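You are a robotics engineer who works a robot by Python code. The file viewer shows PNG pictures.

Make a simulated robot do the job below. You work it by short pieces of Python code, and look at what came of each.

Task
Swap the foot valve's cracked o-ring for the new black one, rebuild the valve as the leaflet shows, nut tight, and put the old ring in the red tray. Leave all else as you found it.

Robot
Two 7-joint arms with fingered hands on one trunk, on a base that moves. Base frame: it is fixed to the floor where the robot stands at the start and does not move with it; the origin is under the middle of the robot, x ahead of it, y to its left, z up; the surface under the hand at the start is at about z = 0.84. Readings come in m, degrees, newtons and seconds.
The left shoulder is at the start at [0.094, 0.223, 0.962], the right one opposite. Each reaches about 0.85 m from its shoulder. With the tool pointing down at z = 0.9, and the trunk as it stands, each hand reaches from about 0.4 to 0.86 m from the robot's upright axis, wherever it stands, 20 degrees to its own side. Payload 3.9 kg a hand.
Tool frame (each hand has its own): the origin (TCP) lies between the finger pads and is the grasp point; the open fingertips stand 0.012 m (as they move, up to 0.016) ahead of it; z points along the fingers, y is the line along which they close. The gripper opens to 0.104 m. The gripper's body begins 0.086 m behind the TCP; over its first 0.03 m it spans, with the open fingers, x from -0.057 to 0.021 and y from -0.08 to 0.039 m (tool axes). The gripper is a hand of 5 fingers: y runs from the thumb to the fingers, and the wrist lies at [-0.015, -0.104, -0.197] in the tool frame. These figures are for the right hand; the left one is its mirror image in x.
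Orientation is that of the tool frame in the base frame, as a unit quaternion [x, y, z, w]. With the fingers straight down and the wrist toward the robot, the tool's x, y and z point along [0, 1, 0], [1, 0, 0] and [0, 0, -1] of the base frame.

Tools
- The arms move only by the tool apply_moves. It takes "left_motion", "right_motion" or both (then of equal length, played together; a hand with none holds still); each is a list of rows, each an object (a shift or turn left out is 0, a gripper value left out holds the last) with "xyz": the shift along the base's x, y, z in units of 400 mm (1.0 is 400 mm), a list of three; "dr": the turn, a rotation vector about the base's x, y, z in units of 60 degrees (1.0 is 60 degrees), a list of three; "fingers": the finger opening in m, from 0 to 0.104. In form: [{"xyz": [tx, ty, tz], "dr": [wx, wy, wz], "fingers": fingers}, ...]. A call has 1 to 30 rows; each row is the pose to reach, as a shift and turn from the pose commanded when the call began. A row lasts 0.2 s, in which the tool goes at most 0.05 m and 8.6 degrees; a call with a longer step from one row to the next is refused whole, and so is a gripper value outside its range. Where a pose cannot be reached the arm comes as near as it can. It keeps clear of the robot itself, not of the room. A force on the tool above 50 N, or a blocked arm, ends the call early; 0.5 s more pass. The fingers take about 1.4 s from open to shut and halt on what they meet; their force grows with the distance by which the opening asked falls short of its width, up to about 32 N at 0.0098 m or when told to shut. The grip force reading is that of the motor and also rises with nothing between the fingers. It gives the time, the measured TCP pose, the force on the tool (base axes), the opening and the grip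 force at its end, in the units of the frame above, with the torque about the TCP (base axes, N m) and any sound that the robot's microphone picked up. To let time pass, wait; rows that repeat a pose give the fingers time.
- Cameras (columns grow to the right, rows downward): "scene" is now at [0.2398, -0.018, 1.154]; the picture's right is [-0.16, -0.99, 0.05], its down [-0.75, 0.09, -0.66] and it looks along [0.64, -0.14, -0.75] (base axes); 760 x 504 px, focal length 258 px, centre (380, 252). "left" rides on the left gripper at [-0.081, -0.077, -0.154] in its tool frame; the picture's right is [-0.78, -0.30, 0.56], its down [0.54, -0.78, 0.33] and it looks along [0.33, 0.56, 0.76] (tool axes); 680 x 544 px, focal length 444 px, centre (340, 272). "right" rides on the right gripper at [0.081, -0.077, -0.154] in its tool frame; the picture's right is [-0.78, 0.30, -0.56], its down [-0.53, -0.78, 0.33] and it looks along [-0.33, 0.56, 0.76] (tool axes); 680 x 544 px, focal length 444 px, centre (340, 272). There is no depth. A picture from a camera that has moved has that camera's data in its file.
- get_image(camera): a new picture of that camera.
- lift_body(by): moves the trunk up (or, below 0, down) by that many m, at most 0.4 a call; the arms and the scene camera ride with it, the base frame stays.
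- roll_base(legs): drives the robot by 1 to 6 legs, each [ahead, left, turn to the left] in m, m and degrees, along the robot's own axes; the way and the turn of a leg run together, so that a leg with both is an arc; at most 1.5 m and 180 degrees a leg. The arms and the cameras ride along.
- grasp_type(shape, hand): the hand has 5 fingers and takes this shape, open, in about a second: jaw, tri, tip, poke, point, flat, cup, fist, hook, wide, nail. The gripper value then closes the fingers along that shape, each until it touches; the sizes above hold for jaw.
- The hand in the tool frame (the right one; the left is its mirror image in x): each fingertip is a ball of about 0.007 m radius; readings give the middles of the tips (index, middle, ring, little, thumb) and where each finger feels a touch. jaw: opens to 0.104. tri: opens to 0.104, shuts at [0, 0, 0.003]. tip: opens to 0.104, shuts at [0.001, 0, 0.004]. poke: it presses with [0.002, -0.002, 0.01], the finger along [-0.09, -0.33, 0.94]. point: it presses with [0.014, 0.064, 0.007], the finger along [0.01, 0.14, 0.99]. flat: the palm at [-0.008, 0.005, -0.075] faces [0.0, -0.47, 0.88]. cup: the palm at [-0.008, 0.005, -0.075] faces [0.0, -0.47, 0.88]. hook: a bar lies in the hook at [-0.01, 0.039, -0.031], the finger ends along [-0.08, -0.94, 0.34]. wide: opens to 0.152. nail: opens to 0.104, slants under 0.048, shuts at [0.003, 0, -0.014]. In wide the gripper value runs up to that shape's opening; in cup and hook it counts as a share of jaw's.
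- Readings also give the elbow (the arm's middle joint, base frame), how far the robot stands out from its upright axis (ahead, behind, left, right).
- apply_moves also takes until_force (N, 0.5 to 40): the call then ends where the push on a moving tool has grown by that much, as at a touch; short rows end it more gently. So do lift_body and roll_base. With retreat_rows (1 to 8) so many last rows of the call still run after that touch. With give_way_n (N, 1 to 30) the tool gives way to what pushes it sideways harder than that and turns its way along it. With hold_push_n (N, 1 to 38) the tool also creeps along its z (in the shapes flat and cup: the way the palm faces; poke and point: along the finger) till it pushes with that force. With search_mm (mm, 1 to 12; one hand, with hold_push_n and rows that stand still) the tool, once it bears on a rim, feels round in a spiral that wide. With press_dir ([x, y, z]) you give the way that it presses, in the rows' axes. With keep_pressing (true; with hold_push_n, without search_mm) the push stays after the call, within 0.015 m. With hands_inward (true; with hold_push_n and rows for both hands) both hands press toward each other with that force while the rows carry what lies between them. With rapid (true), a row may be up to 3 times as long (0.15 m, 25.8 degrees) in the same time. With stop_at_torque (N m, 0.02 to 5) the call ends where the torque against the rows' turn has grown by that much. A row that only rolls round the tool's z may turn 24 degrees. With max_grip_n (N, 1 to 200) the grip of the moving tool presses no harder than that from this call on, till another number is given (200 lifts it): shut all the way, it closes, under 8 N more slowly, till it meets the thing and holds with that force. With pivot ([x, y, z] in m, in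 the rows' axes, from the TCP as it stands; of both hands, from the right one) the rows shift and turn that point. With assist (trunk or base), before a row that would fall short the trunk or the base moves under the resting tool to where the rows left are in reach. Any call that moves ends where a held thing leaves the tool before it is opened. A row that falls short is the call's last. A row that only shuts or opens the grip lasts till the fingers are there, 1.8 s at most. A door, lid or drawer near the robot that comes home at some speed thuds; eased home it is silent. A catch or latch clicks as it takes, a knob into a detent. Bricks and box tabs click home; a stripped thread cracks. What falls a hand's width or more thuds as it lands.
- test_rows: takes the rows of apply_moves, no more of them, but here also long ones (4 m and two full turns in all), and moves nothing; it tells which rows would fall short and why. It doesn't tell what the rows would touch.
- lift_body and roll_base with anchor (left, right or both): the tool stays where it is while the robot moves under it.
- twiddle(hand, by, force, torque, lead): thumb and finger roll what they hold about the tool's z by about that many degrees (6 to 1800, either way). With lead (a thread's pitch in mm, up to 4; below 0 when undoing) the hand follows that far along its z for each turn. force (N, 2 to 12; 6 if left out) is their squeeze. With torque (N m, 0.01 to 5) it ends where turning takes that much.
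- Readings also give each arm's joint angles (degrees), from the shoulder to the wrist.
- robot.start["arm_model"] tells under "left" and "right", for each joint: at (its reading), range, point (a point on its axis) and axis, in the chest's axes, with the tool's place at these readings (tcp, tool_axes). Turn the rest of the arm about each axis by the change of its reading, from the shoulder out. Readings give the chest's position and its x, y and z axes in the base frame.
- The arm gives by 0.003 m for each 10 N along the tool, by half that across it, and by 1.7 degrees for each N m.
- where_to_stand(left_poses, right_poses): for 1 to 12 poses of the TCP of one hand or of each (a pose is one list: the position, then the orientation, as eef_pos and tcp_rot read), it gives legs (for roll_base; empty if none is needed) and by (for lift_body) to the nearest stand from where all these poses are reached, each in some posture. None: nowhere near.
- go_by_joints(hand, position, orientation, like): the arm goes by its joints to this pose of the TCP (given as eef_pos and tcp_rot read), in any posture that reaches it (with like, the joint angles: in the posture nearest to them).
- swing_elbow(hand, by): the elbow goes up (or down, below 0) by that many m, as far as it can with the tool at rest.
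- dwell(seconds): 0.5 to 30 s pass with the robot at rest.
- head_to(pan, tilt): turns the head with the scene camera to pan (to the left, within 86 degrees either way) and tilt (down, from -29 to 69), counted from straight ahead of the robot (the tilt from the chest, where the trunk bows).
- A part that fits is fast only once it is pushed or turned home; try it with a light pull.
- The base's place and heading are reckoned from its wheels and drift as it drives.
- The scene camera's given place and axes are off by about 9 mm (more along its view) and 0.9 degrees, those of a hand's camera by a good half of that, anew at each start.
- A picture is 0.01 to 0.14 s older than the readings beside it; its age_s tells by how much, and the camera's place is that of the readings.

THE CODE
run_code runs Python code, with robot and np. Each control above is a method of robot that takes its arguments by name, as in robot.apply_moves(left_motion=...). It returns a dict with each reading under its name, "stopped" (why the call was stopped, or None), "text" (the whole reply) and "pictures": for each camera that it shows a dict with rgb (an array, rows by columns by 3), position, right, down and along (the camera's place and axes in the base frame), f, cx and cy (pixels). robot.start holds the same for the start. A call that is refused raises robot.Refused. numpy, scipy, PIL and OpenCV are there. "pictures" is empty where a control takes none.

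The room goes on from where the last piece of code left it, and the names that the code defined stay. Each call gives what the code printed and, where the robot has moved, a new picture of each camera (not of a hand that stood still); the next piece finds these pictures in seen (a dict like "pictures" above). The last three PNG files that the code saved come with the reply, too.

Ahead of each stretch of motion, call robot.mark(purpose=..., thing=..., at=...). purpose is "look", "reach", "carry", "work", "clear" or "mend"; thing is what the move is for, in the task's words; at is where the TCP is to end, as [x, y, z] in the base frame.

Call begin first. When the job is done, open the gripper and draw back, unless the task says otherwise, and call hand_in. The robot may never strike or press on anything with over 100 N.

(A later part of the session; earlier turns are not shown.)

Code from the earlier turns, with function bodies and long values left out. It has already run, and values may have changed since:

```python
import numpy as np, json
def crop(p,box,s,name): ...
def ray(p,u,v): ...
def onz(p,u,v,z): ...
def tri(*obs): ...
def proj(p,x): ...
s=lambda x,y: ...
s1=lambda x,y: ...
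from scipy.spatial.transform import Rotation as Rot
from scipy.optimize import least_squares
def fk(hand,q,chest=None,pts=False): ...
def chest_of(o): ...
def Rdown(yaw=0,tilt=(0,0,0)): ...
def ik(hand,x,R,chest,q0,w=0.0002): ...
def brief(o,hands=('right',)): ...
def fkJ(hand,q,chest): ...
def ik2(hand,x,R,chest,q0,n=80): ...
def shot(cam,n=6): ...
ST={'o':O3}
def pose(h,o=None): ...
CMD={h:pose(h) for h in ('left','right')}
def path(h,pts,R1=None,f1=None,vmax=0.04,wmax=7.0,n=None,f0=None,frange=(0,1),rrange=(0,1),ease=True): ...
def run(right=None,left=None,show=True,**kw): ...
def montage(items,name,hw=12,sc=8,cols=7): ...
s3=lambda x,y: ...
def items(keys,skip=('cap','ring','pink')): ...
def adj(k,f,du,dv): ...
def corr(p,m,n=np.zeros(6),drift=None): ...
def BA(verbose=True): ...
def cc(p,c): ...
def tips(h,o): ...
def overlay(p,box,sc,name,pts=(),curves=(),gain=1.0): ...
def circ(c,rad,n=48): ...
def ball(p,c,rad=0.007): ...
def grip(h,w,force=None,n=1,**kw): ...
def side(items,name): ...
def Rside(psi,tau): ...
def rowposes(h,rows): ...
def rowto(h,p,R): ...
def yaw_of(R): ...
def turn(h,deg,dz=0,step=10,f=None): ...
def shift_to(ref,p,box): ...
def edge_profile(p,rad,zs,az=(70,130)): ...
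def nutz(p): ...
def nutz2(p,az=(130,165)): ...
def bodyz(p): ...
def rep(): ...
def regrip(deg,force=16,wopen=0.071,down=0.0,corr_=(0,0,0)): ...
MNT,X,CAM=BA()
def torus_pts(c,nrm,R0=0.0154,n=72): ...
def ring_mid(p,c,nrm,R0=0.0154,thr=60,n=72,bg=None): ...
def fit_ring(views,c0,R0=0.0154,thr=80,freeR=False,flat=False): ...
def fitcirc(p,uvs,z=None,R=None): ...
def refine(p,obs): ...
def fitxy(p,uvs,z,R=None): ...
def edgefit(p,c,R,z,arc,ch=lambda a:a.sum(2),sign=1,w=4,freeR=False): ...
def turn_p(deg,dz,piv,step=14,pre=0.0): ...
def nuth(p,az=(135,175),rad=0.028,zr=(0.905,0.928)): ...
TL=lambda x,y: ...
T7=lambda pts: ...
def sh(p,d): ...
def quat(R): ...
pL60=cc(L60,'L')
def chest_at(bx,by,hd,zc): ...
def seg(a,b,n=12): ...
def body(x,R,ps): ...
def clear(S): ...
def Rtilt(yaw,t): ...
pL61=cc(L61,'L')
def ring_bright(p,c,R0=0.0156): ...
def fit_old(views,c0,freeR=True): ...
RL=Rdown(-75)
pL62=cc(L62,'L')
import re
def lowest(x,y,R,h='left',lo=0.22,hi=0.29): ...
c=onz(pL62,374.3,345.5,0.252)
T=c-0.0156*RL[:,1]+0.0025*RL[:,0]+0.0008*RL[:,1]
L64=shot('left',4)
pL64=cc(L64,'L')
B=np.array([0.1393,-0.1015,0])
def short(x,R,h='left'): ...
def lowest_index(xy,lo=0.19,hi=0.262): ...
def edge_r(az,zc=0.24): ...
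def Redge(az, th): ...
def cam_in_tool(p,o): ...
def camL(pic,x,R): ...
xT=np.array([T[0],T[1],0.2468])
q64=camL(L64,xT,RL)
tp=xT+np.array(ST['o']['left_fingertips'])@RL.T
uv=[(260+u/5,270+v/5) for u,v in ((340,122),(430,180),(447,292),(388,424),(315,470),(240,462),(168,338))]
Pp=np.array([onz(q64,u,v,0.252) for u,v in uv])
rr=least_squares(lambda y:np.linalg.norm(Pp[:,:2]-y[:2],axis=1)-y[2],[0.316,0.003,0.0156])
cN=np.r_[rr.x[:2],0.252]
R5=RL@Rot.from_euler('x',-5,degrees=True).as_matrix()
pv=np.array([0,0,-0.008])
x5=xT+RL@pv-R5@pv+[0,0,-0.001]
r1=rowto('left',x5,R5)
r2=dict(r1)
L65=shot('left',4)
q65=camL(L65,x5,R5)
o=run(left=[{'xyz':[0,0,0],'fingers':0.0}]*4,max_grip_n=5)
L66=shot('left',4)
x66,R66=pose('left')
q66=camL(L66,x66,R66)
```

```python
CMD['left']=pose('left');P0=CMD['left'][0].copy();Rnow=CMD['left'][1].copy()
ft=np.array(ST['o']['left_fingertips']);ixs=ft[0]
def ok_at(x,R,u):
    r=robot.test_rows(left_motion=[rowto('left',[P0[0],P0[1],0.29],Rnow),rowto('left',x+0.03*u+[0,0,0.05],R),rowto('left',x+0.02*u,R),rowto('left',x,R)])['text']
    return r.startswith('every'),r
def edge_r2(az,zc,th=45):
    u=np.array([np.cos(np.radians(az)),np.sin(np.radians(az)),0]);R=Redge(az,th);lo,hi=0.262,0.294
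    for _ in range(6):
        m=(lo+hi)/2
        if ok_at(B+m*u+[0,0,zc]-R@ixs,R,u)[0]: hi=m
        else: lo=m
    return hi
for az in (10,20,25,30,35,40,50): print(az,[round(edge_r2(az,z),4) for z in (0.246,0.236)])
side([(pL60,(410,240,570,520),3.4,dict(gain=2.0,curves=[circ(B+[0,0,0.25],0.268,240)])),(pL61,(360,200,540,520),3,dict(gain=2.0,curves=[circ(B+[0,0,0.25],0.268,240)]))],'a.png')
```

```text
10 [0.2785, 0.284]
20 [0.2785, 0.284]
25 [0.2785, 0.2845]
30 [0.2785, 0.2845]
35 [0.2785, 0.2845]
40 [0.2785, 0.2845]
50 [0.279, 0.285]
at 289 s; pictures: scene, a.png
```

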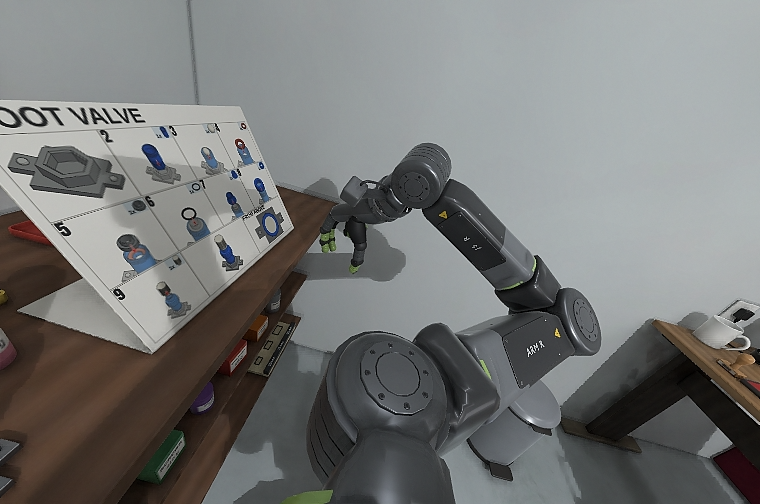

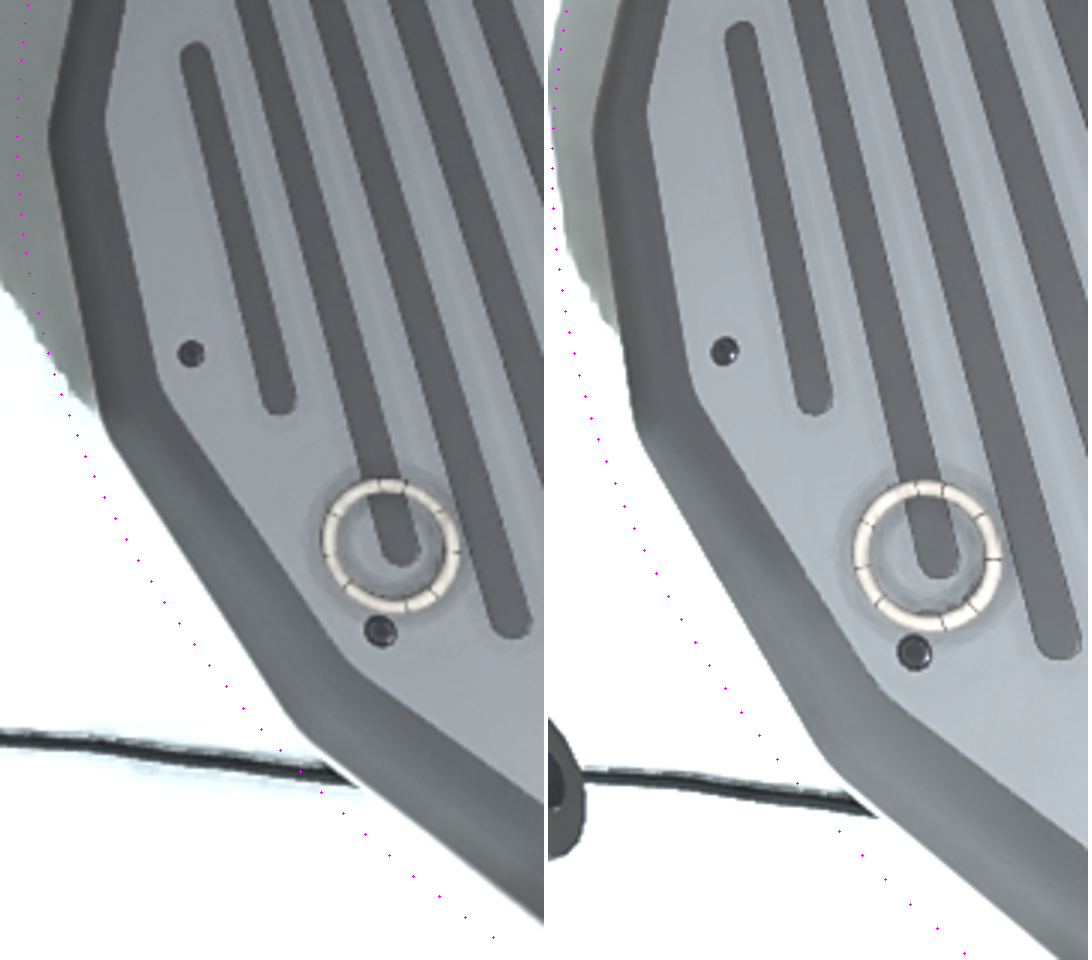

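```python
def pol(r,az,z=0.252): return B+np.array([r*np.cos(np.radians(az)),r*np.sin(np.radians(az)),z])
def rad(x): d=np.array(x)[:2]-B[:2];return round(float(np.linalg.norm(d)),4),round(float(np.degrees(np.arctan2(d[1],d[0]))),1)
x0,R0_=CMD['left'];idx=x0+R0_@ixs;print('index',idx)
c_now=np.array([0.3175,0.0045,0.252]);C1=pol(0.238,39.5);d=(C1-c_now);d/=np.linalg.norm(d)
tgt=C1+0.0105*d;dl=np.r_[(tgt-idx)[:2],0];print(C1,dl)
rows=path('left',[x0+dl],n=10)
r=robot.test_rows(left_motion=rows);print(r['text'][:150])
robot.mark(purpose='mend',thing='old ring',at=list(map(float,x0+dl)))
o=run(left=rows)
L67=shot('left',6);x67,R67=pose('left');q67=camL(L67,x67,R67)
side([(q67,(250,260,430,450),5,dict(gain=1.6,curves=[circ(C1,0.0158),circ(B+[0,0,0.25],0.27,600)]))],'a.png')
```

```text
index [0.3106 0.0139 0.2598]
[0.3229 0.0499 0.252 ] [0.0136 0.0464 0.    ]
every row is in reach
left fingertips at the last pose, as now bent (base frame): [[0.323, 0.06, 0.26], [0.334, 0.072, 0.299], [0.35, 0.078, 0.306], [
t 291.9 stopped: None
left pos [0.3271, 0.0644, 0.2451] q [0.992, 0.128, -0.001, 0.017] F [0.0, 0.3, 0.5] T [0.02, 0.0, 0.02] w 0.0 gf 5.1 
  j [30.7, 35.4, -102.5, 63.9, 43.5, 12.2, -18.0] elbow [0.2962, 0.301, 0.7147]
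  > left joints allow a turn about the tool's z of: [40.0, -80.0]
at 292 s; pictures: scene, left, a.png
```

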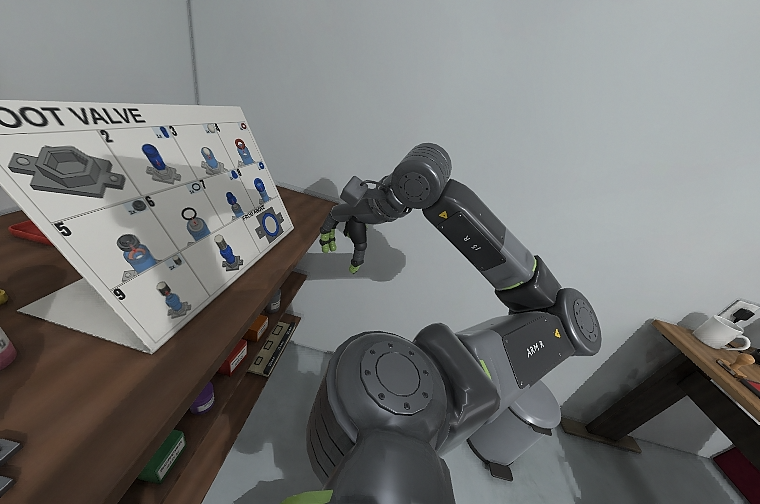

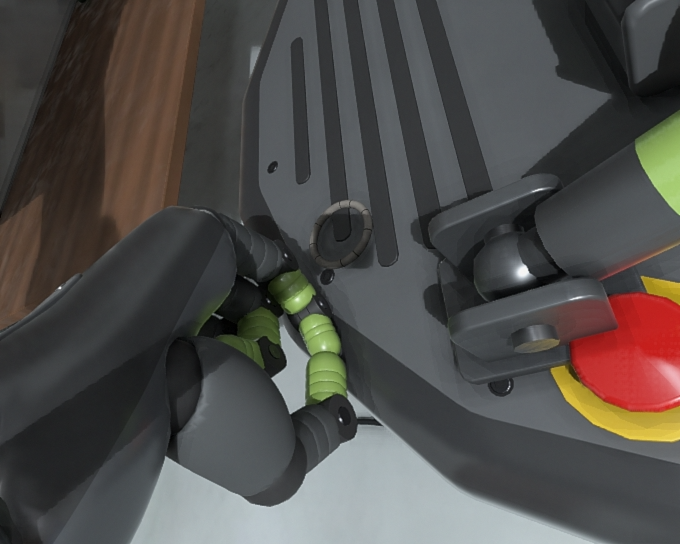

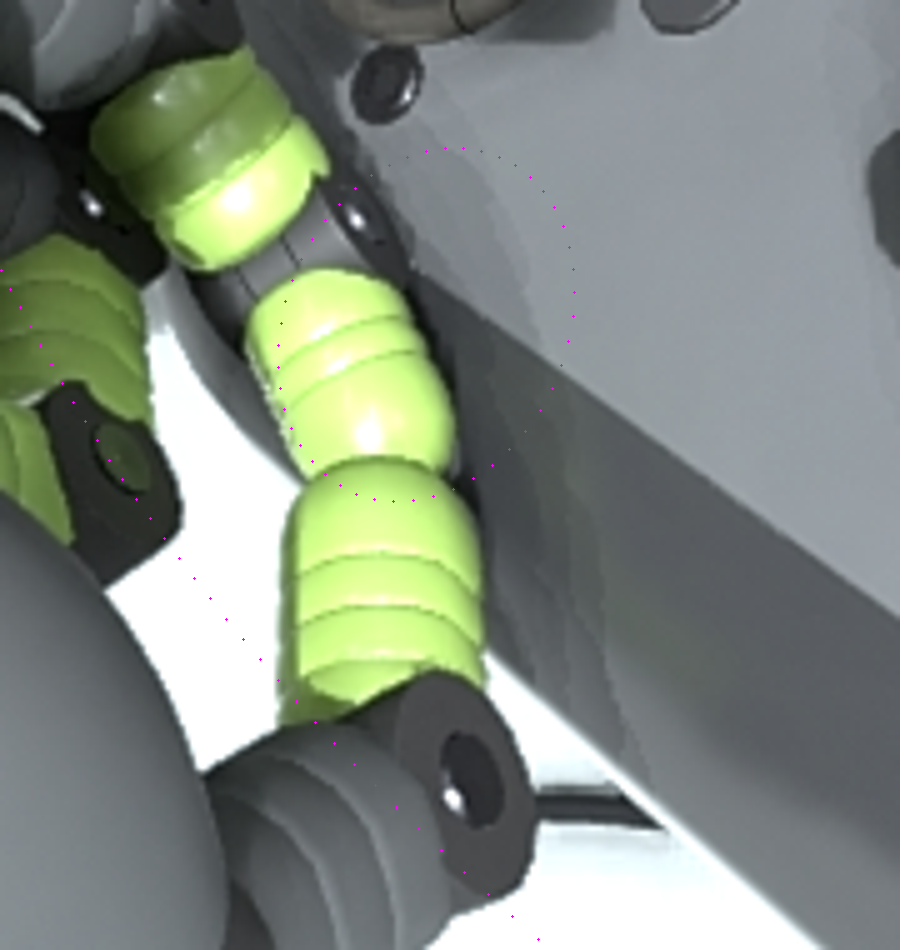

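```python
xc,Rc_=CMD['left'];print(xc)
back=np.array([-0.008,-0.05,0])
def sh_(dz,dxy=back,dr=(0,0,0)):
    t=robot.test_rows(left_motion=[{'xyz':list(map(float,(dxy+[0,0,0.006])/0.4)),'dr':list(dr)},{'xyz':list(map(float,(dxy+[0,0,dz])/0.4)),'dr':list(dr)}])['text']
    m=re.search(r'short by ([0-9.]+) m and ([0-9.]+)',t);return m.groups() if m else 'ok'
for dz in (0,-0.001,-0.0015,-0.002,-0.0025,-0.003,-0.0035,-0.004,-0.005,-0.006,-0.008,-0.010): print(dz,sh_(dz))
# cord width from L62/L63
from scipy.ndimage import map_coordinates
def width(p,c,a):
    g=np.array(p['rgb'],float)[...,0];q=c+0.0158*np.array([np.cos(a),np.sin(a),0]);t=np.array([-np.sin(a),np.cos(a),0])
    v=q-np.array(p['position']);n=np.cross(v,t);n/=np.linalg.norm(n)
    s=np.linspace(-0.005,0.005,101);uv=np.array([proj(p,q+k*n) for k in s]);val=map_coordinates(g,[uv[:,1]-0.5,uv[:,0]-0.5],order=1)
    bg=(val[:10].mean()+val[-10:].mean())/2;th=bg+0.35*(val.max()-bg);return (val>th).sum()*0.1
print([width(pL62,c,a) for a in np.radians(np.arange(0,360,20))])
print([width(q64,cN,a) for a in np.radians(np.arange(150,270,10))])
print('ring now',onz(q67,340.5,234.5,0.252))
```

```text
[0.3281 0.0644 0.2462]
0 ok
-0.001 ok
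-0.0015 ok
-0.002 ok
-0.0025 ok
-0.003 ('0.004', '0.0')
-0.0035 ('0.004', '0.0')
-0.004 ('0.004', '0.0')
-0.005 ('0.006', '0.0')
-0.006 ('0.006', '0.0')
-0.008 ('0.008', '0.0')
-0.01 ('0.01', '0.0')
[np.float64(2.9000000000000004), np.float64(1.4000000000000001), np.float64(3.0), np.float64(3.3000000000000003), np.float64(3.1), np.float64(3.1), np.float64(2.7), np.float64(3.2), np.float64(3.3000000000000003), np.float64(3.1), np.float64(3.3000000000000003), np.float64(3.3000000000000003), np.float64(3.1), np.float64(3.6), np.float64(3.2), np.float64(3.2), np.float64(4.7), np.float64(4.0)]
[np.float64(3.1), np.float64(3.3000000000000003), np.float64(3.3000000000000003), np.float64(3.2), np.float64(4.6000000000000005), np.float64(4.2), np.float64(2.9000000000000004), np.float64(3.2), np.float64(5.1000000000000005), np.float64(6.0), np.float64(3.5), np.float64(3.8000000000000003)]
ring now [0.3154 0.0067 0.252 ]
at 292 s; pictures: scene
```

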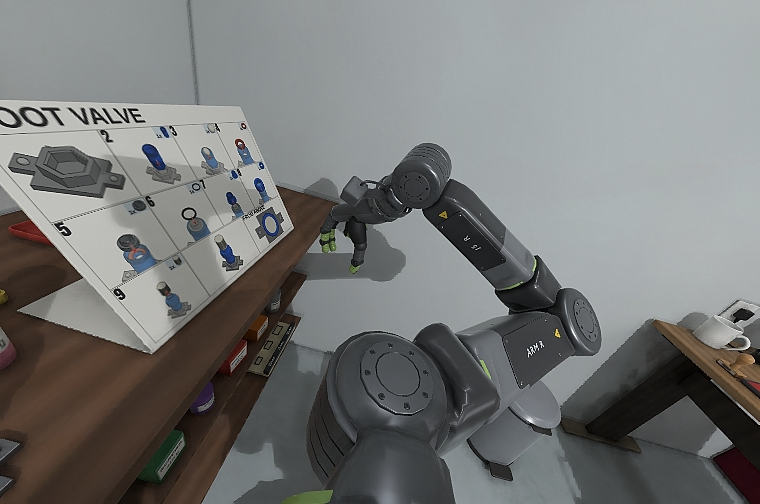

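```python
print(onz(q67,327.3,276.8,0.25),onz(q64,260+250/5,270+553/5,0.25))
off=onz(q64,260+250/5,270+553/5,0.25)-onz(q67,327.3,276.8,0.25)
c2=onz(q67,340.5,234.5,0.252)+off;print(c2)
R4=RL@Rot.from_euler('x',-4.5,degrees=True).as_matrix()
cord=c2-0.0158*RL[:,1]
x4=cord-R4@np.array([-0.003,-0.001,-0.009]);x4[2]=0.2505
print(x4)
xc=CMD['left'][0]
rows=path('left',[xc+[0,-0.004,0.008],(xc+x4)/2+[0,0,0.011],x4+[0,0.002,0.005],x4],R1=R4,f1=0.011,f0=0.011,n=7)
robot.mark(purpose='mend',thing='old ring',at=list(map(float,x4)))
print(robot.test_rows(left_motion=rows)['text'][:100])
o=run(left=rows)
print(o['left_fingertips'])
L68=shot('left',6);q68=camL(L68,*CMD['left'])
side([(q68,(260,270,420,450),5,dict(gain=1.6,curves=[circ(c2,0.0158)]))],'a.png')
for dz in (-0.003,-0.004,-0.005,-0.006,-0.007,-0.008,-0.009): print(dz,sh_(dz,np.zeros(3)))
```

```text
[0.326  0.0247 0.25  ] [0.3276 0.0239 0.25  ]
[0.317  0.0059 0.252 ]
[0.3162 0.0203 0.2505]
every row is in reach
left fingertips at the last pose, as now bent (base frame): [[0.311, 0.017, 0.
t 293.7 stopped: None
left pos [0.3164, 0.0204, 0.2492] q [0.99, 0.132, 0.008, 0.039] F [0.3, -1.0, 0.7] T [-0.01, 0.01, 0.0] w 0.0117 gf 0.1 
  j [24.7, 32.9, -94.0, 65.5, 42.8, 9.8, -23.7] elbow [0.2711, 0.2869, 0.7021]
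  > left joints allow a turn about the tool's z of: [240.0, -80.0]
[[-0.0033, 0.0135, -0.0141], [0.0078, -0.0043, -0.0475], [0.0252, -0.0066, -0.0548], [0.0371, -0.0083, -0.0611], [-0.0028, -0.0127, -0.0152]]
-0.003 ok
-0.004 ok
-0.005 ok
-0.006 ok
-0.007 ('0.004', '0.0')
-0.008 ('0.005', '0.0')
-0.009 ('0.007', '0.0')
at 294 s; pictures: scene, left, a.png
```

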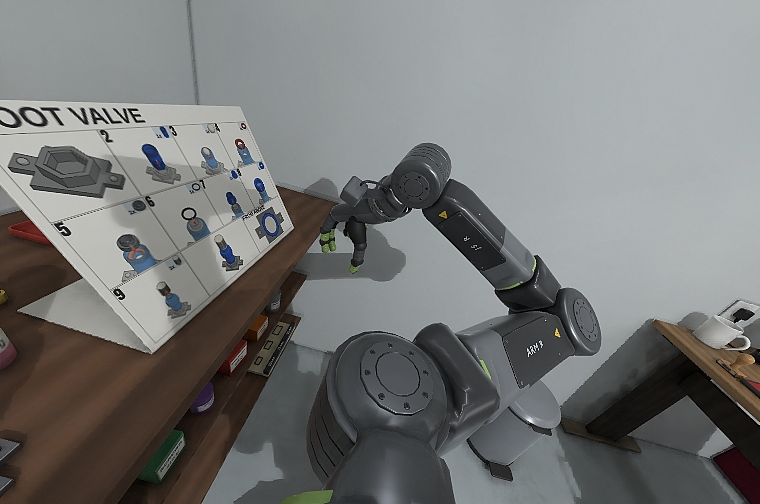

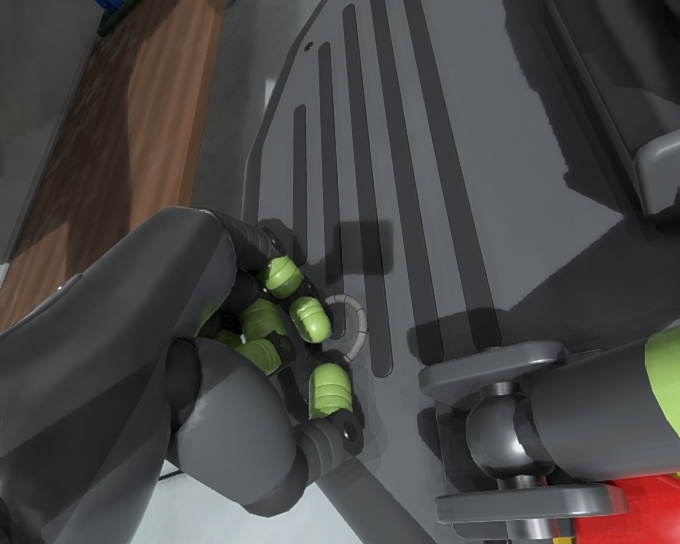

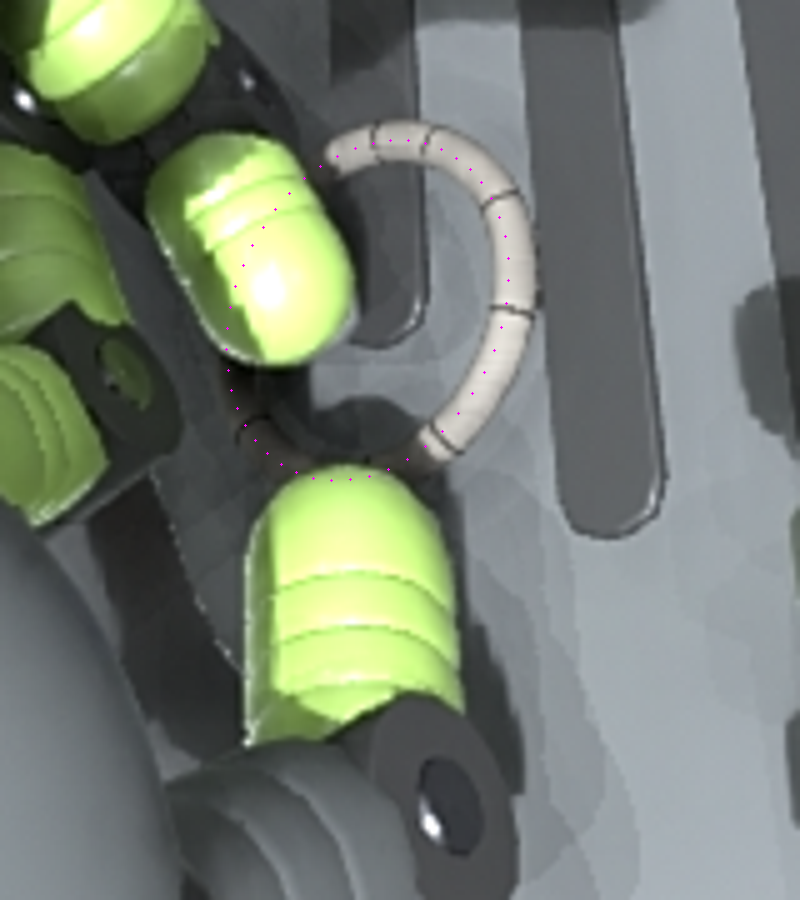

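```python
xa,Ra_=CMD['left'];xa=xa.copy()
robot.mark(purpose='mend',thing='old ring',at=list(map(float,xa+[0,0,-0.006])))
o=run(left=[{'xyz':[0,0,-0.003/0.4]},{'xyz':[0,0,-0.0059/0.4]}],until_force=3)
L69=shot('left',6)
import cv2
def dmove(picA,picB,cam,zpl=0.25,mask=None):
    a=cv2.cvtColor(np.array(picA['rgb']).astype(np.uint8),cv2.COLOR_RGB2GRAY);b=cv2.cvtColor(np.array(picB['rgb']).astype(np.uint8),cv2.COLOR_RGB2GRAY)
    uv=np.array([[308,47],[381,374],[432,362],[300,107],[324,45],[350,8],[362,332],[356,301],[347,357]],np.float32)
    u2,st,_=cv2.calcOpticalFlowPyrLK(a,b,uv.reshape(-1,1,2),None,winSize=(15,15),maxLevel=2);u2=u2.reshape(-1,2)
    Pw=np.array([onz(cam,u,v,zpl) for u,v in uv])
    f=lambda d:np.concatenate([proj(cam,P-d)-w for P,w in zip(Pw,u2)])
    r=least_squares(f,np.zeros(3),x_scale=1e-3,loss='soft_l1',f_scale=0.3);return r.x.round(4),np.abs(r.fun).round(1)
print(dmove(L68,L69,q68))
q69=camL(L69,*CMD['left'])
side([(q69,(260,270,420,450),5,dict(gain=1.6,curves=[circ(c2,0.0158)]))],'a.png')
```

```text
t 294.3 stopped: None
left pos [0.3157, 0.0193, 0.2464] q [0.99, 0.132, 0.008, 0.039] F [0.5, -0.4, -0.6] T [0.01, -0.01, -0.02] w 0.0117 gf 0.1 
  j [25.1, 32.3, -94.8, 64.3, 42.7, 10.5, -23.0] elbow [0.2735, 0.281, 0.7029]
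  > left hand out of reach, approached as far as the arm can: row 2 (row 2: the arm would meet the robot's body; short by 0.003 m and 0.0 degrees)
  > left joints allow a turn about the tool's z of: [100.0, -80.0]
(array([-0.0007,  0.0001, -0.0033]), array([ 0.2,  0. ,  0. ,  0.5,  1. ,  0.4,  0.1,  0.1,  0.1,  0.1,  0.3,
       22.7,  0.1,  0.4,  0.3,  0.2,  0.2,  0. ]))
at 294 s; pictures: scene, left, a.png
```

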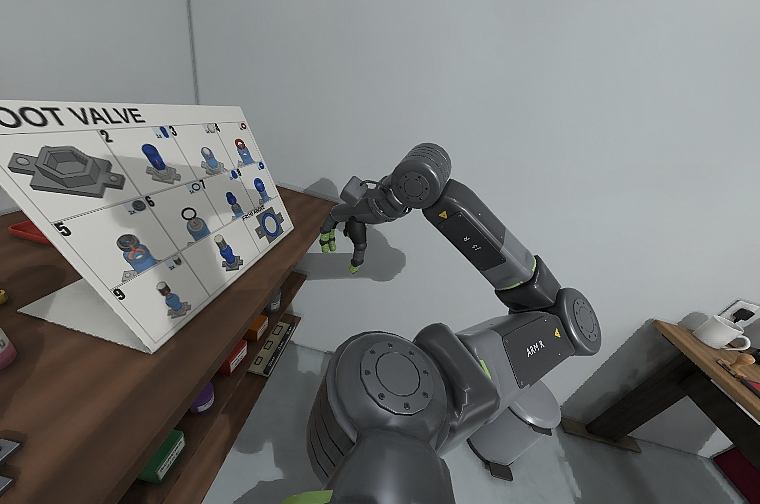

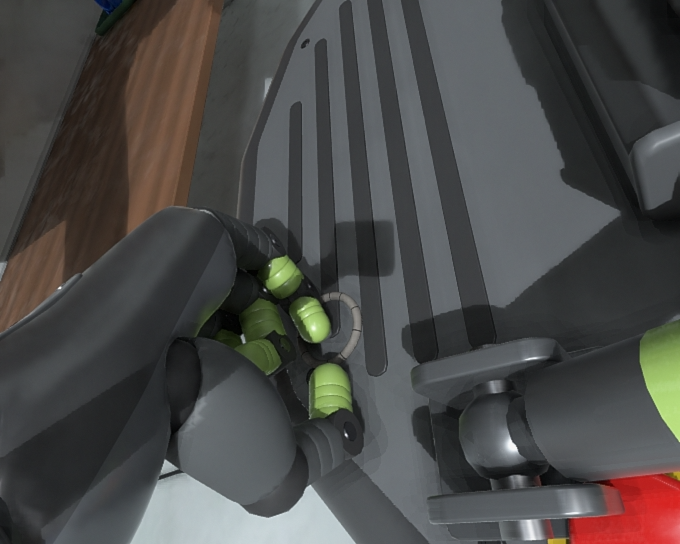

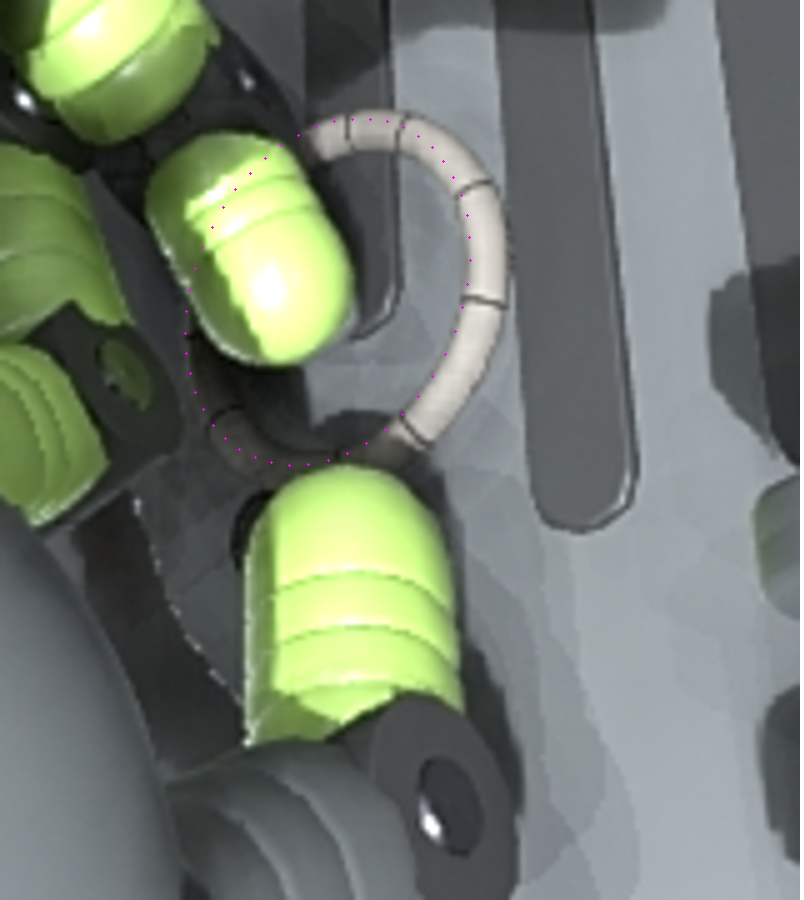

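```python
CMD['left']=(xa+np.array([-0.0004,0,-0.0033]),R4.copy())
print(CMD['left'][0],pose('left')[0])
AZ=42;uS=np.array([np.cos(np.radians(AZ)),np.sin(np.radians(AZ)),0])
RS=Redge(AZ,7)
ixs=np.array([-0.0040,0.0040,-0.0137])
# index starts 1 mm past the ring's centre: 9.5 mm of free travel before the outer cord
xS=c2+0.001*uS-RS@ixs;xS[2]=0.2635-(RS@ixs)[2]
print(xS)
x0=CMD['left'][0]
rows=path('left',[x0+[0,0,0.012],(x0+xS)/2+[0,0,0.02],xS+[0,0,0.010],xS],R1=RS,f1=0.0,f0=0.011,wmax=8,rrange=(0.1,0.9))
print(len(rows),robot.test_rows(left_motion=rows)['text'][:300])
for th in (45,55,60,65):
    az=34;R=Redge(az,th);u=np.array([np.cos(np.radians(az)),np.sin(np.radians(az)),0])
    x=pol(0.281,az,0.254)-R@np.array([-0.003,0,-0.0175])
    rr=[rowto('left',x0+[0,0,0.02],R4),rowto('left',xS+[0,0,0.01],RS),rowto('left',x+0.02*u+[0,0,0.03],R),rowto('left',x+0.01*u,R),rowto('left',x,R)]
    print(th,x.round(3),robot.test_rows(left_motion=rr)['text'][:200].replace('\n','|'))
```

```text
[0.3158 0.0203 0.2472] [0.3157 0.0193 0.2464]
[0.3108 0.0057 0.2504]
23 every row is in reach
left fingertips at the last pose, as now bent (base frame): [[0.324, 0.013, 0.262], [0.307, 0.012, 0.297], [0.294, 0.023, 0.306], [0.286, 0.032, 0.313], [0.305, -0.005, 0.267]]
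45 [0.36  0.051 0.242] every row is in reach|left fingertips at the last pose, as now bent (base frame): [[0.378, 0.059, 0.242], [0.381, 0.074, 0.277], [0.375, 0.09, 0.285], [0.372, 0.102, 0.291], [0.363, 0.049, 0.261]]
55 [0.359 0.05  0.244] every row is in reach|left fingertips at the last pose, as now bent (base frame): [[0.376, 0.058, 0.241], [0.385, 0.076, 0.274], [0.379, 0.093, 0.281], [0.377, 0.106, 0.286], [0.365, 0.05, 0.263]]
60 [0.358 0.05  0.245] every row is in reach|left fingertips at the last pose, as now bent (base frame): [[0.375, 0.057, 0.241], [0.386, 0.077, 0.272], [0.381, 0.094, 0.279], [0.379, 0.107, 0.283], [0.365, 0.05, 0.264]]
65 [0.357 0.049 0.247] every row is in reach|left fingertips at the last pose, as now bent (base frame): [[0.374, 0.056, 0.24], [0.387, 0.078, 0.27], [0.383, 0.095, 0.276], [0.381, 0.109, 0.28], [0.366, 0.051, 0.264]]
at 294 s; pictures: scene
```

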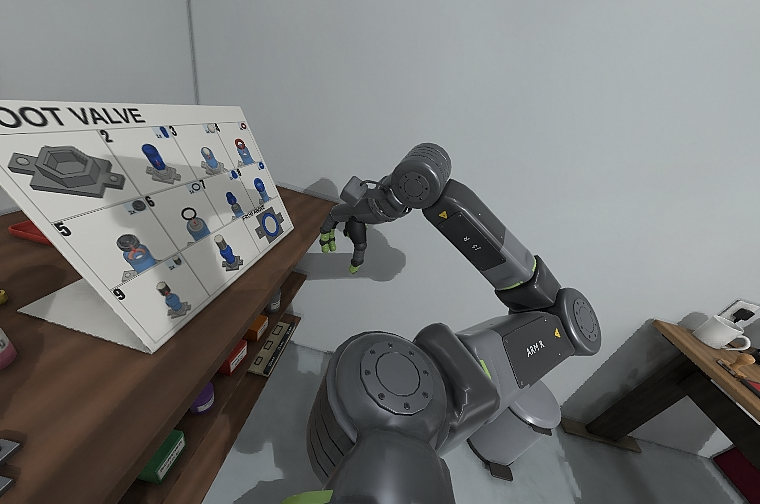

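```python
rows=path('left',[x0+[0,0,0.012],(x0+xS)/2+[0,0,0.02],xS+[0,0,0.010],xS],R1=RS,f1=0.0,f0=0.0,n=20,rrange=(0.05,0.95))
print(robot.test_rows(left_motion=rows)['text'][:60])
robot.mark(purpose='mend',thing='old ring',at=list(map(float,xS)))
o=run(left=rows)
print(o['left_fingertips'],tips('left',o).round(4))
def camL(pic,x,R):
    q=dict(pic);q['position']=x+R@np.array([-0.081,-0.077,-0.154])
    A=np.array([[-0.7753,-0.2971,0.5573],[0.5361,-0.7761,0.3322],[0.3337,0.5564,0.761]])
    for k,a in zip(('right','down','along'),A): q[k]=R@a
    return cc(q,'L')
L70=shot('left',6);q70=camL(L70,*CMD['left'])
side([(q70,(240,270,420,450),5,dict(gain=1.6,curves=[circ(c2,0.0158),circ(B+[0,0,0.25],0.27,600)]))],'a.png')
for dz in (-0.005,-0.006,-0.007,-0.008,-0.009): print(dz,sh_(dz,np.zeros(3)))
```

```text
every row is in reach
left fingertips at the last pose, as n
t 299.2 stopped: None
left pos [0.3101, 0.0052, 0.2506] q [0.404, 0.912, -0.055, -0.028] F [0.1, 0.5, -0.3] T [-0.02, 0.02, 0.0] w 0.0001 gf 4.9 
  j [-3.9, 6.9, -49.4, 66.1, 132.5, 60.1, -60.0] elbow [0.1317, 0.1484, 0.6697]
  > left joints allow a turn about the tool's z of: [330.0, -30.0]
[[-0.0041, 0.0042, -0.0133], [0.0075, -0.0032, -0.0568], [0.0253, -0.0051, -0.0641], [0.037, -0.0066, -0.0697], [-0.0039, -0.0088, -0.0155]] [[ 0.3172  0.006   0.2633]
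 [ 0.3081  0.013   0.3074]
 [ 0.2955  0.0255  0.315 ]
 [ 0.2871  0.0336  0.3208]
 [ 0.3077 -0.0024  0.267 ]]
-0.005 ok
-0.006 ('0.005', '0.0')
-0.007 ('0.005', '0.0')
-0.008 ('0.005', '0.0')
-0.009 ('0.007', '0.0')
at 299 s; pictures: scene, left, a.png
```

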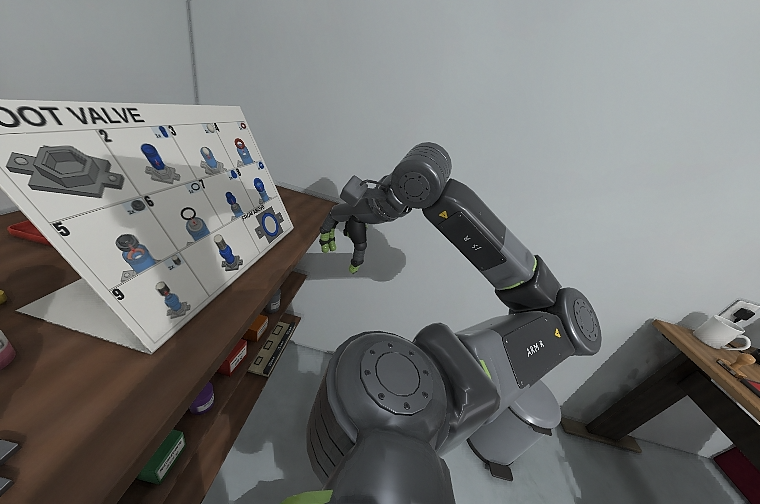

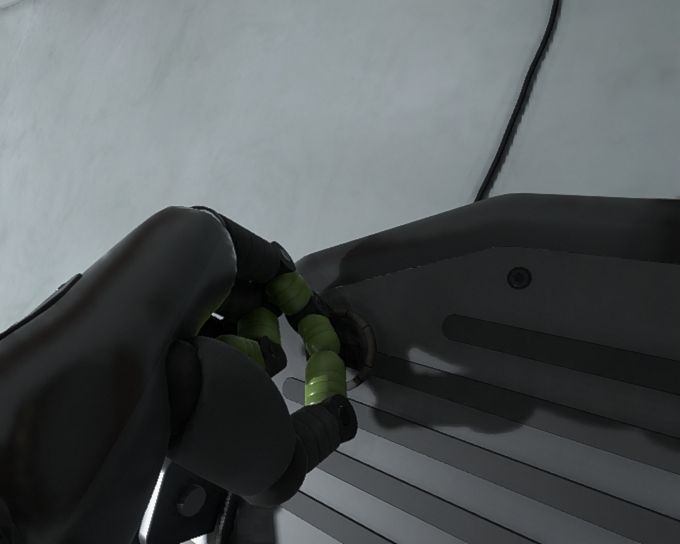

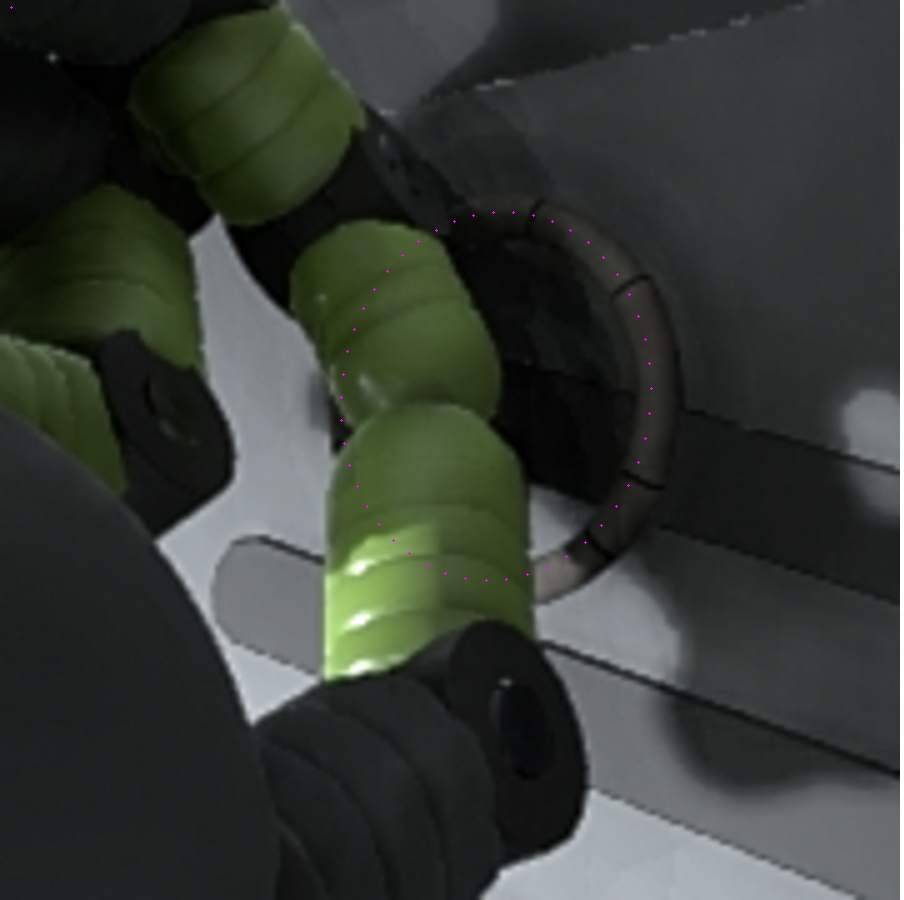

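```python
robot.mark(purpose='mend',thing='old ring',at=list(map(float,xS+[0,0,-0.0022])))
dn=[0,0,-0.0022/0.4]
rows=[{'xyz':dn}]+[{'xyz':dn,'fingers':float(f)} for f in np.linspace(0.005,0.045,9)]+[{'xyz':dn,'fingers':0.045}]
o=run(left=rows)
print(o['left_fingertips'][0],o['left_fingertips'][4],tips('left',o)[[0,4]].round(4))
L71=shot('left',8);q71=camL(L71,*CMD['left'])
side([(q71,(230,220,430,420),5,dict(gain=2.2,curves=[circ(c2,0.0158),circ(B+[0,0,0.25],0.27,600)]))],'a.png')
```

```text
t 303.3 stopped: None
left pos [0.3106, 0.0055, 0.2499] q [0.406, 0.912, -0.053, -0.025] F [-0.5, 0.3, 3.2] T [0.06, -0.07, 0.05] w 0.0468 gf 0.1 
  j [-3.7, 6.6, -49.5, 65.4, 131.9, 60.0, -59.4] elbow [0.1316, 0.1464, 0.6702]
  > left_touch: [[-0.0025, 0.0287, -0.0069], -, -, -, -]
  > left joints allow a turn about the tool's z of: [330.0, -30.0]
[-0.001, 0.0307, -0.0153] [0.0, -0.0298, -0.0153] [[ 0.3353  0.0263  0.2615]
 [ 0.29   -0.0131  0.2686]]
at 303 s; pictures: scene, left, a.png
```

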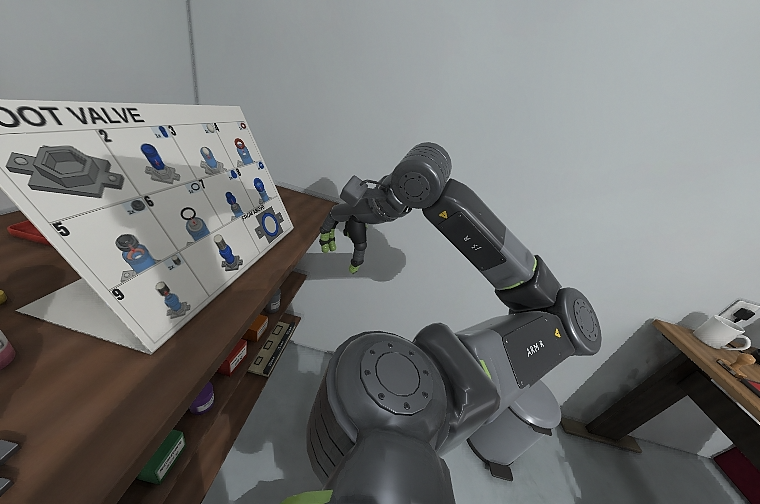

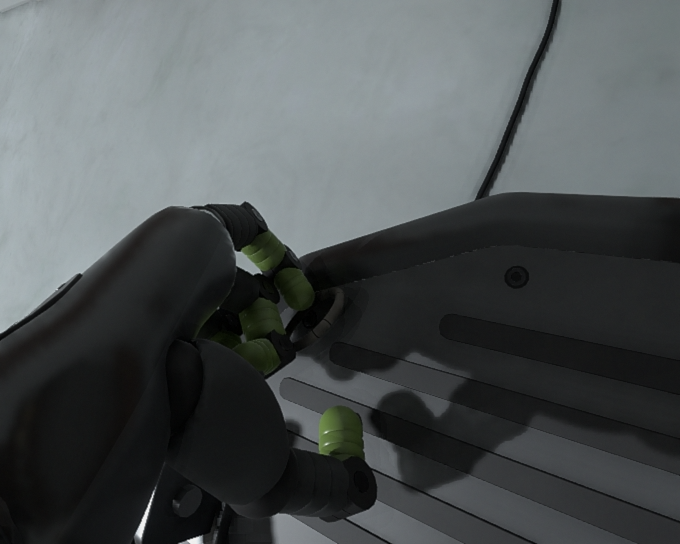

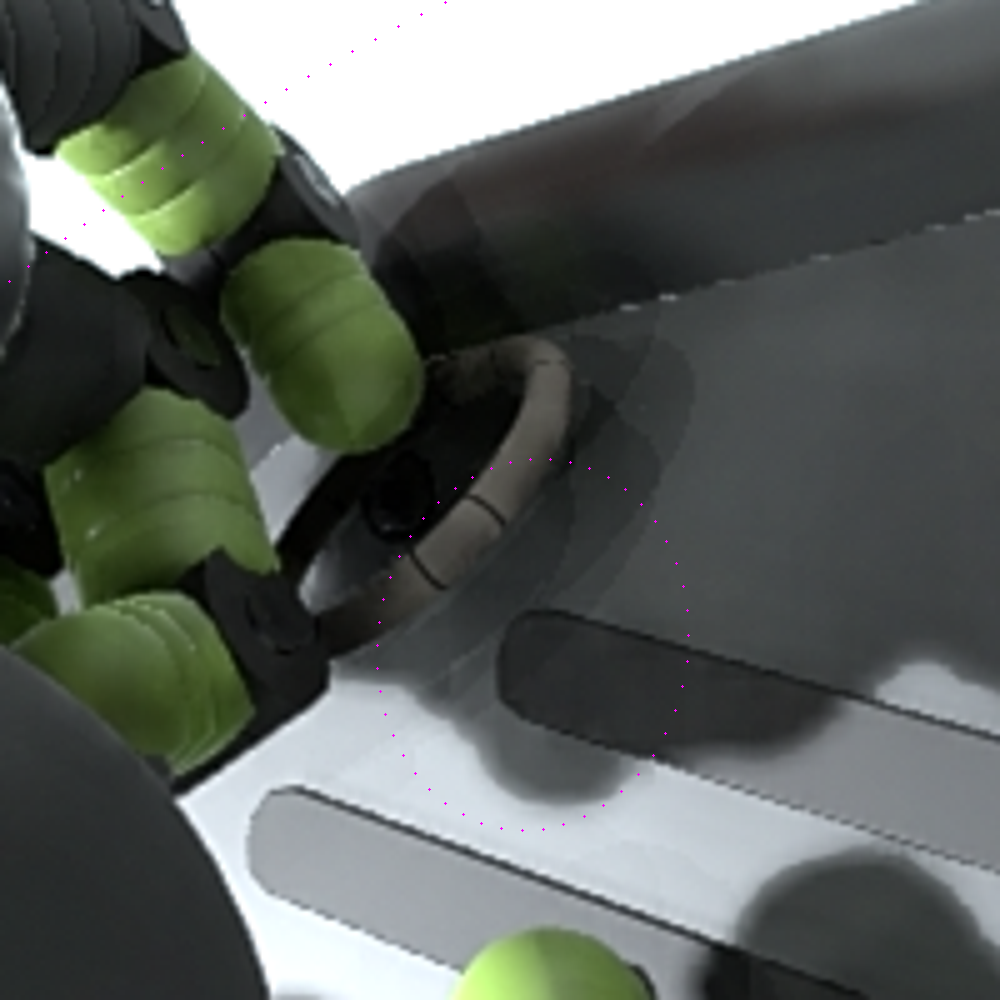

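```python
L72=shot('left',12)
xr,Rr_=pose('left');xm=CMD['left'][0]+[0,0,0.001]
q72=camL(L72,xm,Rr_)
print('same as before?',np.abs(L72['rgb']-L71['rgb'])[280:350,280:350].mean())
g=np.clip(255*(np.array(L72['rgb'])/255*3)**0.7,0,255);qg=dict(q72);qg['rgb']=g
uvs=[(230+u/5,220+v/5) for u,v in ((490,362),(540,362),(547,420),(488,512),(428,570),(370,612),(298,545),(333,490))]
def fit_pts(p,uvs,x0,R0=0.0158):
    def f(y):
        uv=np.array([proj(p,q) for q in torus_pts(y[:3],np.array([y[3],y[4],1]),R0,240)]);r=[]
        for q in np.array(uvs):
            j=np.argmin(np.linalg.norm(uv-q,axis=1));t=uv[(j+1)%240]-uv[j-1];t/=np.linalg.norm(t);r.append((q-uv[j])@[-t[1],t[0]])
        P=np.array(torus_pts(y[:3],np.array([y[3],y[4],1]),R0,240))
        return np.r_[r,(P[:,2].min()-0.2518)*2000]
    rr=least_squares(f,x0,x_scale=[.001,.001,.001,.05,.05]);return rr.x,rr.fun.round(2)
y,res=fit_pts(q72,uvs,np.r_[0.327,0.018,0.258,0.3,0.3]);print(y,res)
Pq=np.array(torus_pts(y[:3],np.array([y[3],y[4],1]),0.0158,48))
print('low',Pq[Pq[:,2].argmin()],'high',Pq[Pq[:,2].argmax()],'tilt',np.degrees(np.arctan(np.hypot(y[3],y[4]))))
print('tool: low',Rr_.T@(Pq[Pq[:,2].argmin()]-xm),'high',Rr_.T@(Pq[Pq[:,2].argmax()]-xm))
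side([(qg,(260,250,380,370),8,dict(curves=[Pq]))],'a.png')
```

```text
same as before? 0.6030158730158729
[0.327  0.0149 0.2622 0.6391 0.5932] [ 0.35 -0.41  0.24  0.15 -0.18 -0.2  -0.37  0.11 -0.04]
low [0.3352 0.0235 0.2518] high [0.3187 0.0063 0.2725] tilt 41.087820531724695
tool: low [-0.0031  0.0295 -0.0061] high [-0.0048  0.0035 -0.0239]
at 303 s; pictures: a.png
```

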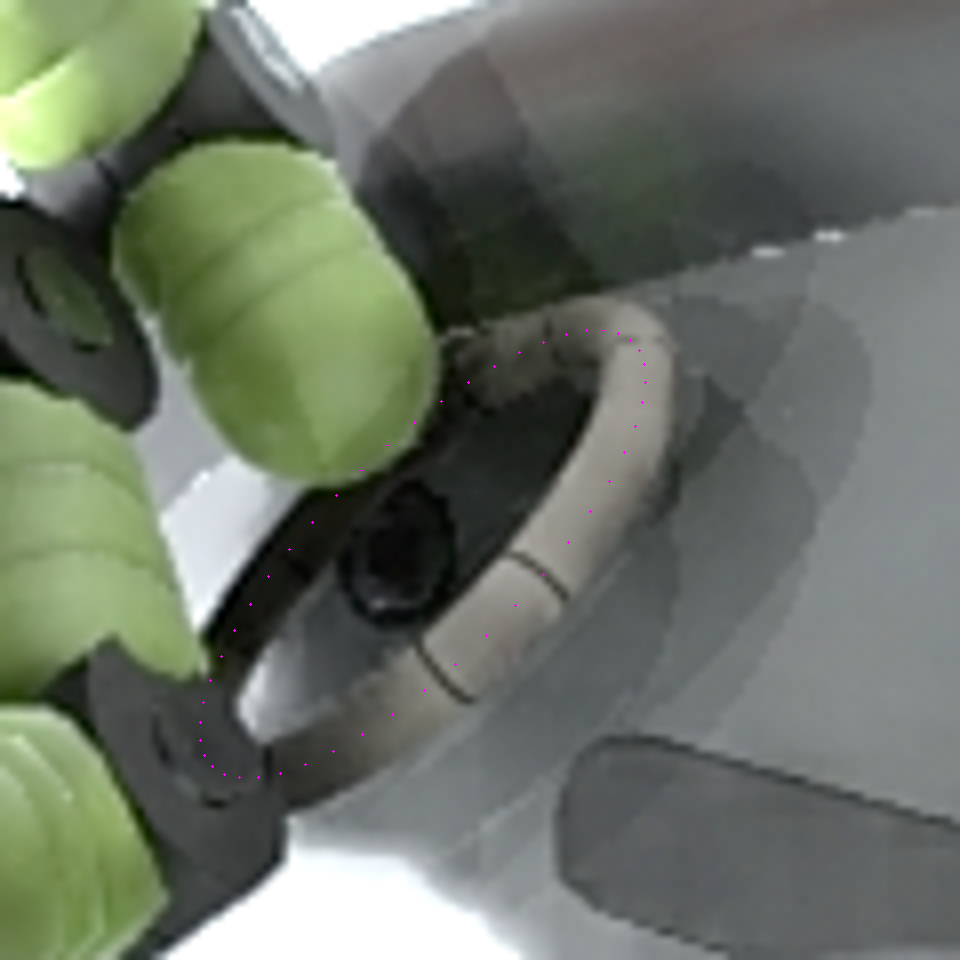

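```python
def tst(d,dr=(0,0,0)):
    t=robot.test_rows(left_motion=[{'xyz':list(map(float,np.array(d)/0.4)),'dr':list(map(float,dr))}])['text']
    m=re.search(r'\(row 1: ([^;]*); short by ([0-9.]+) m and ([0-9.]+)',t);return m.groups()[1:] if m else 'ok'
for dz in (-0.001,-0.002,-0.0025,-0.003,-0.0035,-0.004,-0.005,-0.006,-0.01): print('down',dz,tst([0,0,dz]))
for s in (0.004,0.01,0.02,-0.02):
    print('out',s,[(dz,tst(s*uS+[0,0,dz])) for dz in (-0.002,-0.001,-0.0005,0,0.0005,0.001,0.002)])
```

```text
down -0.001 ok
down -0.002 ok
down -0.0025 ok
down -0.003 ok
down -0.0035 ('0.003', '0.0')
down -0.004 ('0.003', '0.0')
down -0.005 ('0.005', '0.0')
down -0.006 ('0.006', '0.0')
down -0.01 ('0.01', '0.0')
out 0.004 [(-0.002, ('0.003', '0.0')), (-0.001, 'ok'), (-0.0005, 'ok'), (0, 'ok'), (0.0005, 'ok'), (0.001, 'ok'), (0.002, 'ok')]
out 0.01 [(-0.002, ('0.008', '0.0')), (-0.001, ('0.005', '0.0')), (-0.0005, 'ok'), (0, 'ok'), (0.0005, 'ok'), (0.001, 'ok'), (0.002, 'ok')]
out 0.02 [(-0.002, ('0.015', '0.0')), (-0.001, ('0.009', '0.0')), (-0.0005, 'ok'), (0, 'ok'), (0.0005, 'ok'), (0.001, 'ok'), (0.002, 'ok')]
out -0.02 [(-0.002, ('0.014', '0.0')), (-0.001, ('0.008', '0.0')), (-0.0005, 'ok'), (0, 'ok'), (0.0005, 'ok'), (0.001, 'ok'), (0.002, 'ok')]
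at 303 s; pictures: scene
```

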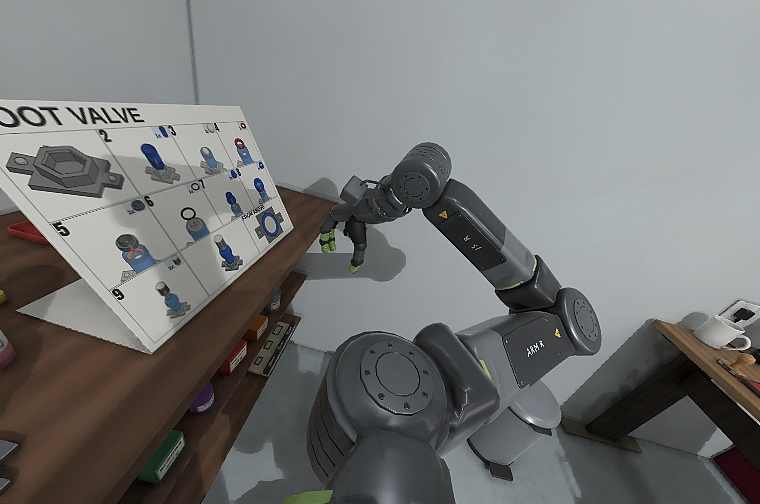

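```python
def ringview(name='a.png',y0=None,box=(260,260,390,400)):
    Lx=shot('left',8);x,R=CMD['left'];q=camL(Lx,x+[0,0,0.0007],pose('left')[1])
    qg=dict(q);qg['rgb']=np.clip(255*(np.array(Lx['rgb'])/255*3)**0.7,0,255)
    cv=[] if y0 is None else [np.array(torus_pts(y0[:3],np.array([y0[3],y0[4],1]),0.0158,48))]
    side([(qg,box,7,dict(curves=cv))],name);o=ST['o']
    print('tips',o['left_fingertips'][0],o['left_fingertips'][4],'world',tips('left',o)[[0,4]].round(4));return qg
FO=0.045
robot.mark(purpose='mend',thing='old ring',at=list(map(float,CMD['left'][0]+0.014*uS)))
FO-=0.0033
d=0.0014*uS+[0,0,-0.0001]
o=run(left=[{'xyz':list(map(float,d/0.4)),'fingers':FO}]*2)
qg=ringview(y0=y)
```

```text
t 304.2 stopped: None
left pos [0.3121, 0.0047, 0.2489] q [0.404, 0.913, -0.054, -0.026] F [-0.1, 0.6, 3.3] T [0.06, -0.1, 0.03] w 0.0406 gf 0.0 
  j [-3.6, 6.8, -49.4, 65.4, 132.2, 59.8, -59.6] elbow [0.1339, 0.1458, 0.6681]
  > left_touch: [[-0.0046, 0.0259, -0.0066], -, -, -, -]
  > left joints allow a turn about the tool's z of: [330.0, -30.0]
tips [-0.0017, 0.0265, -0.014] [-0.0006, -0.0286, -0.0144] world [[ 0.334   0.0222  0.2596]
 [ 0.2928 -0.0137  0.2666]]
at 304 s; pictures: scene, left, a.png
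```

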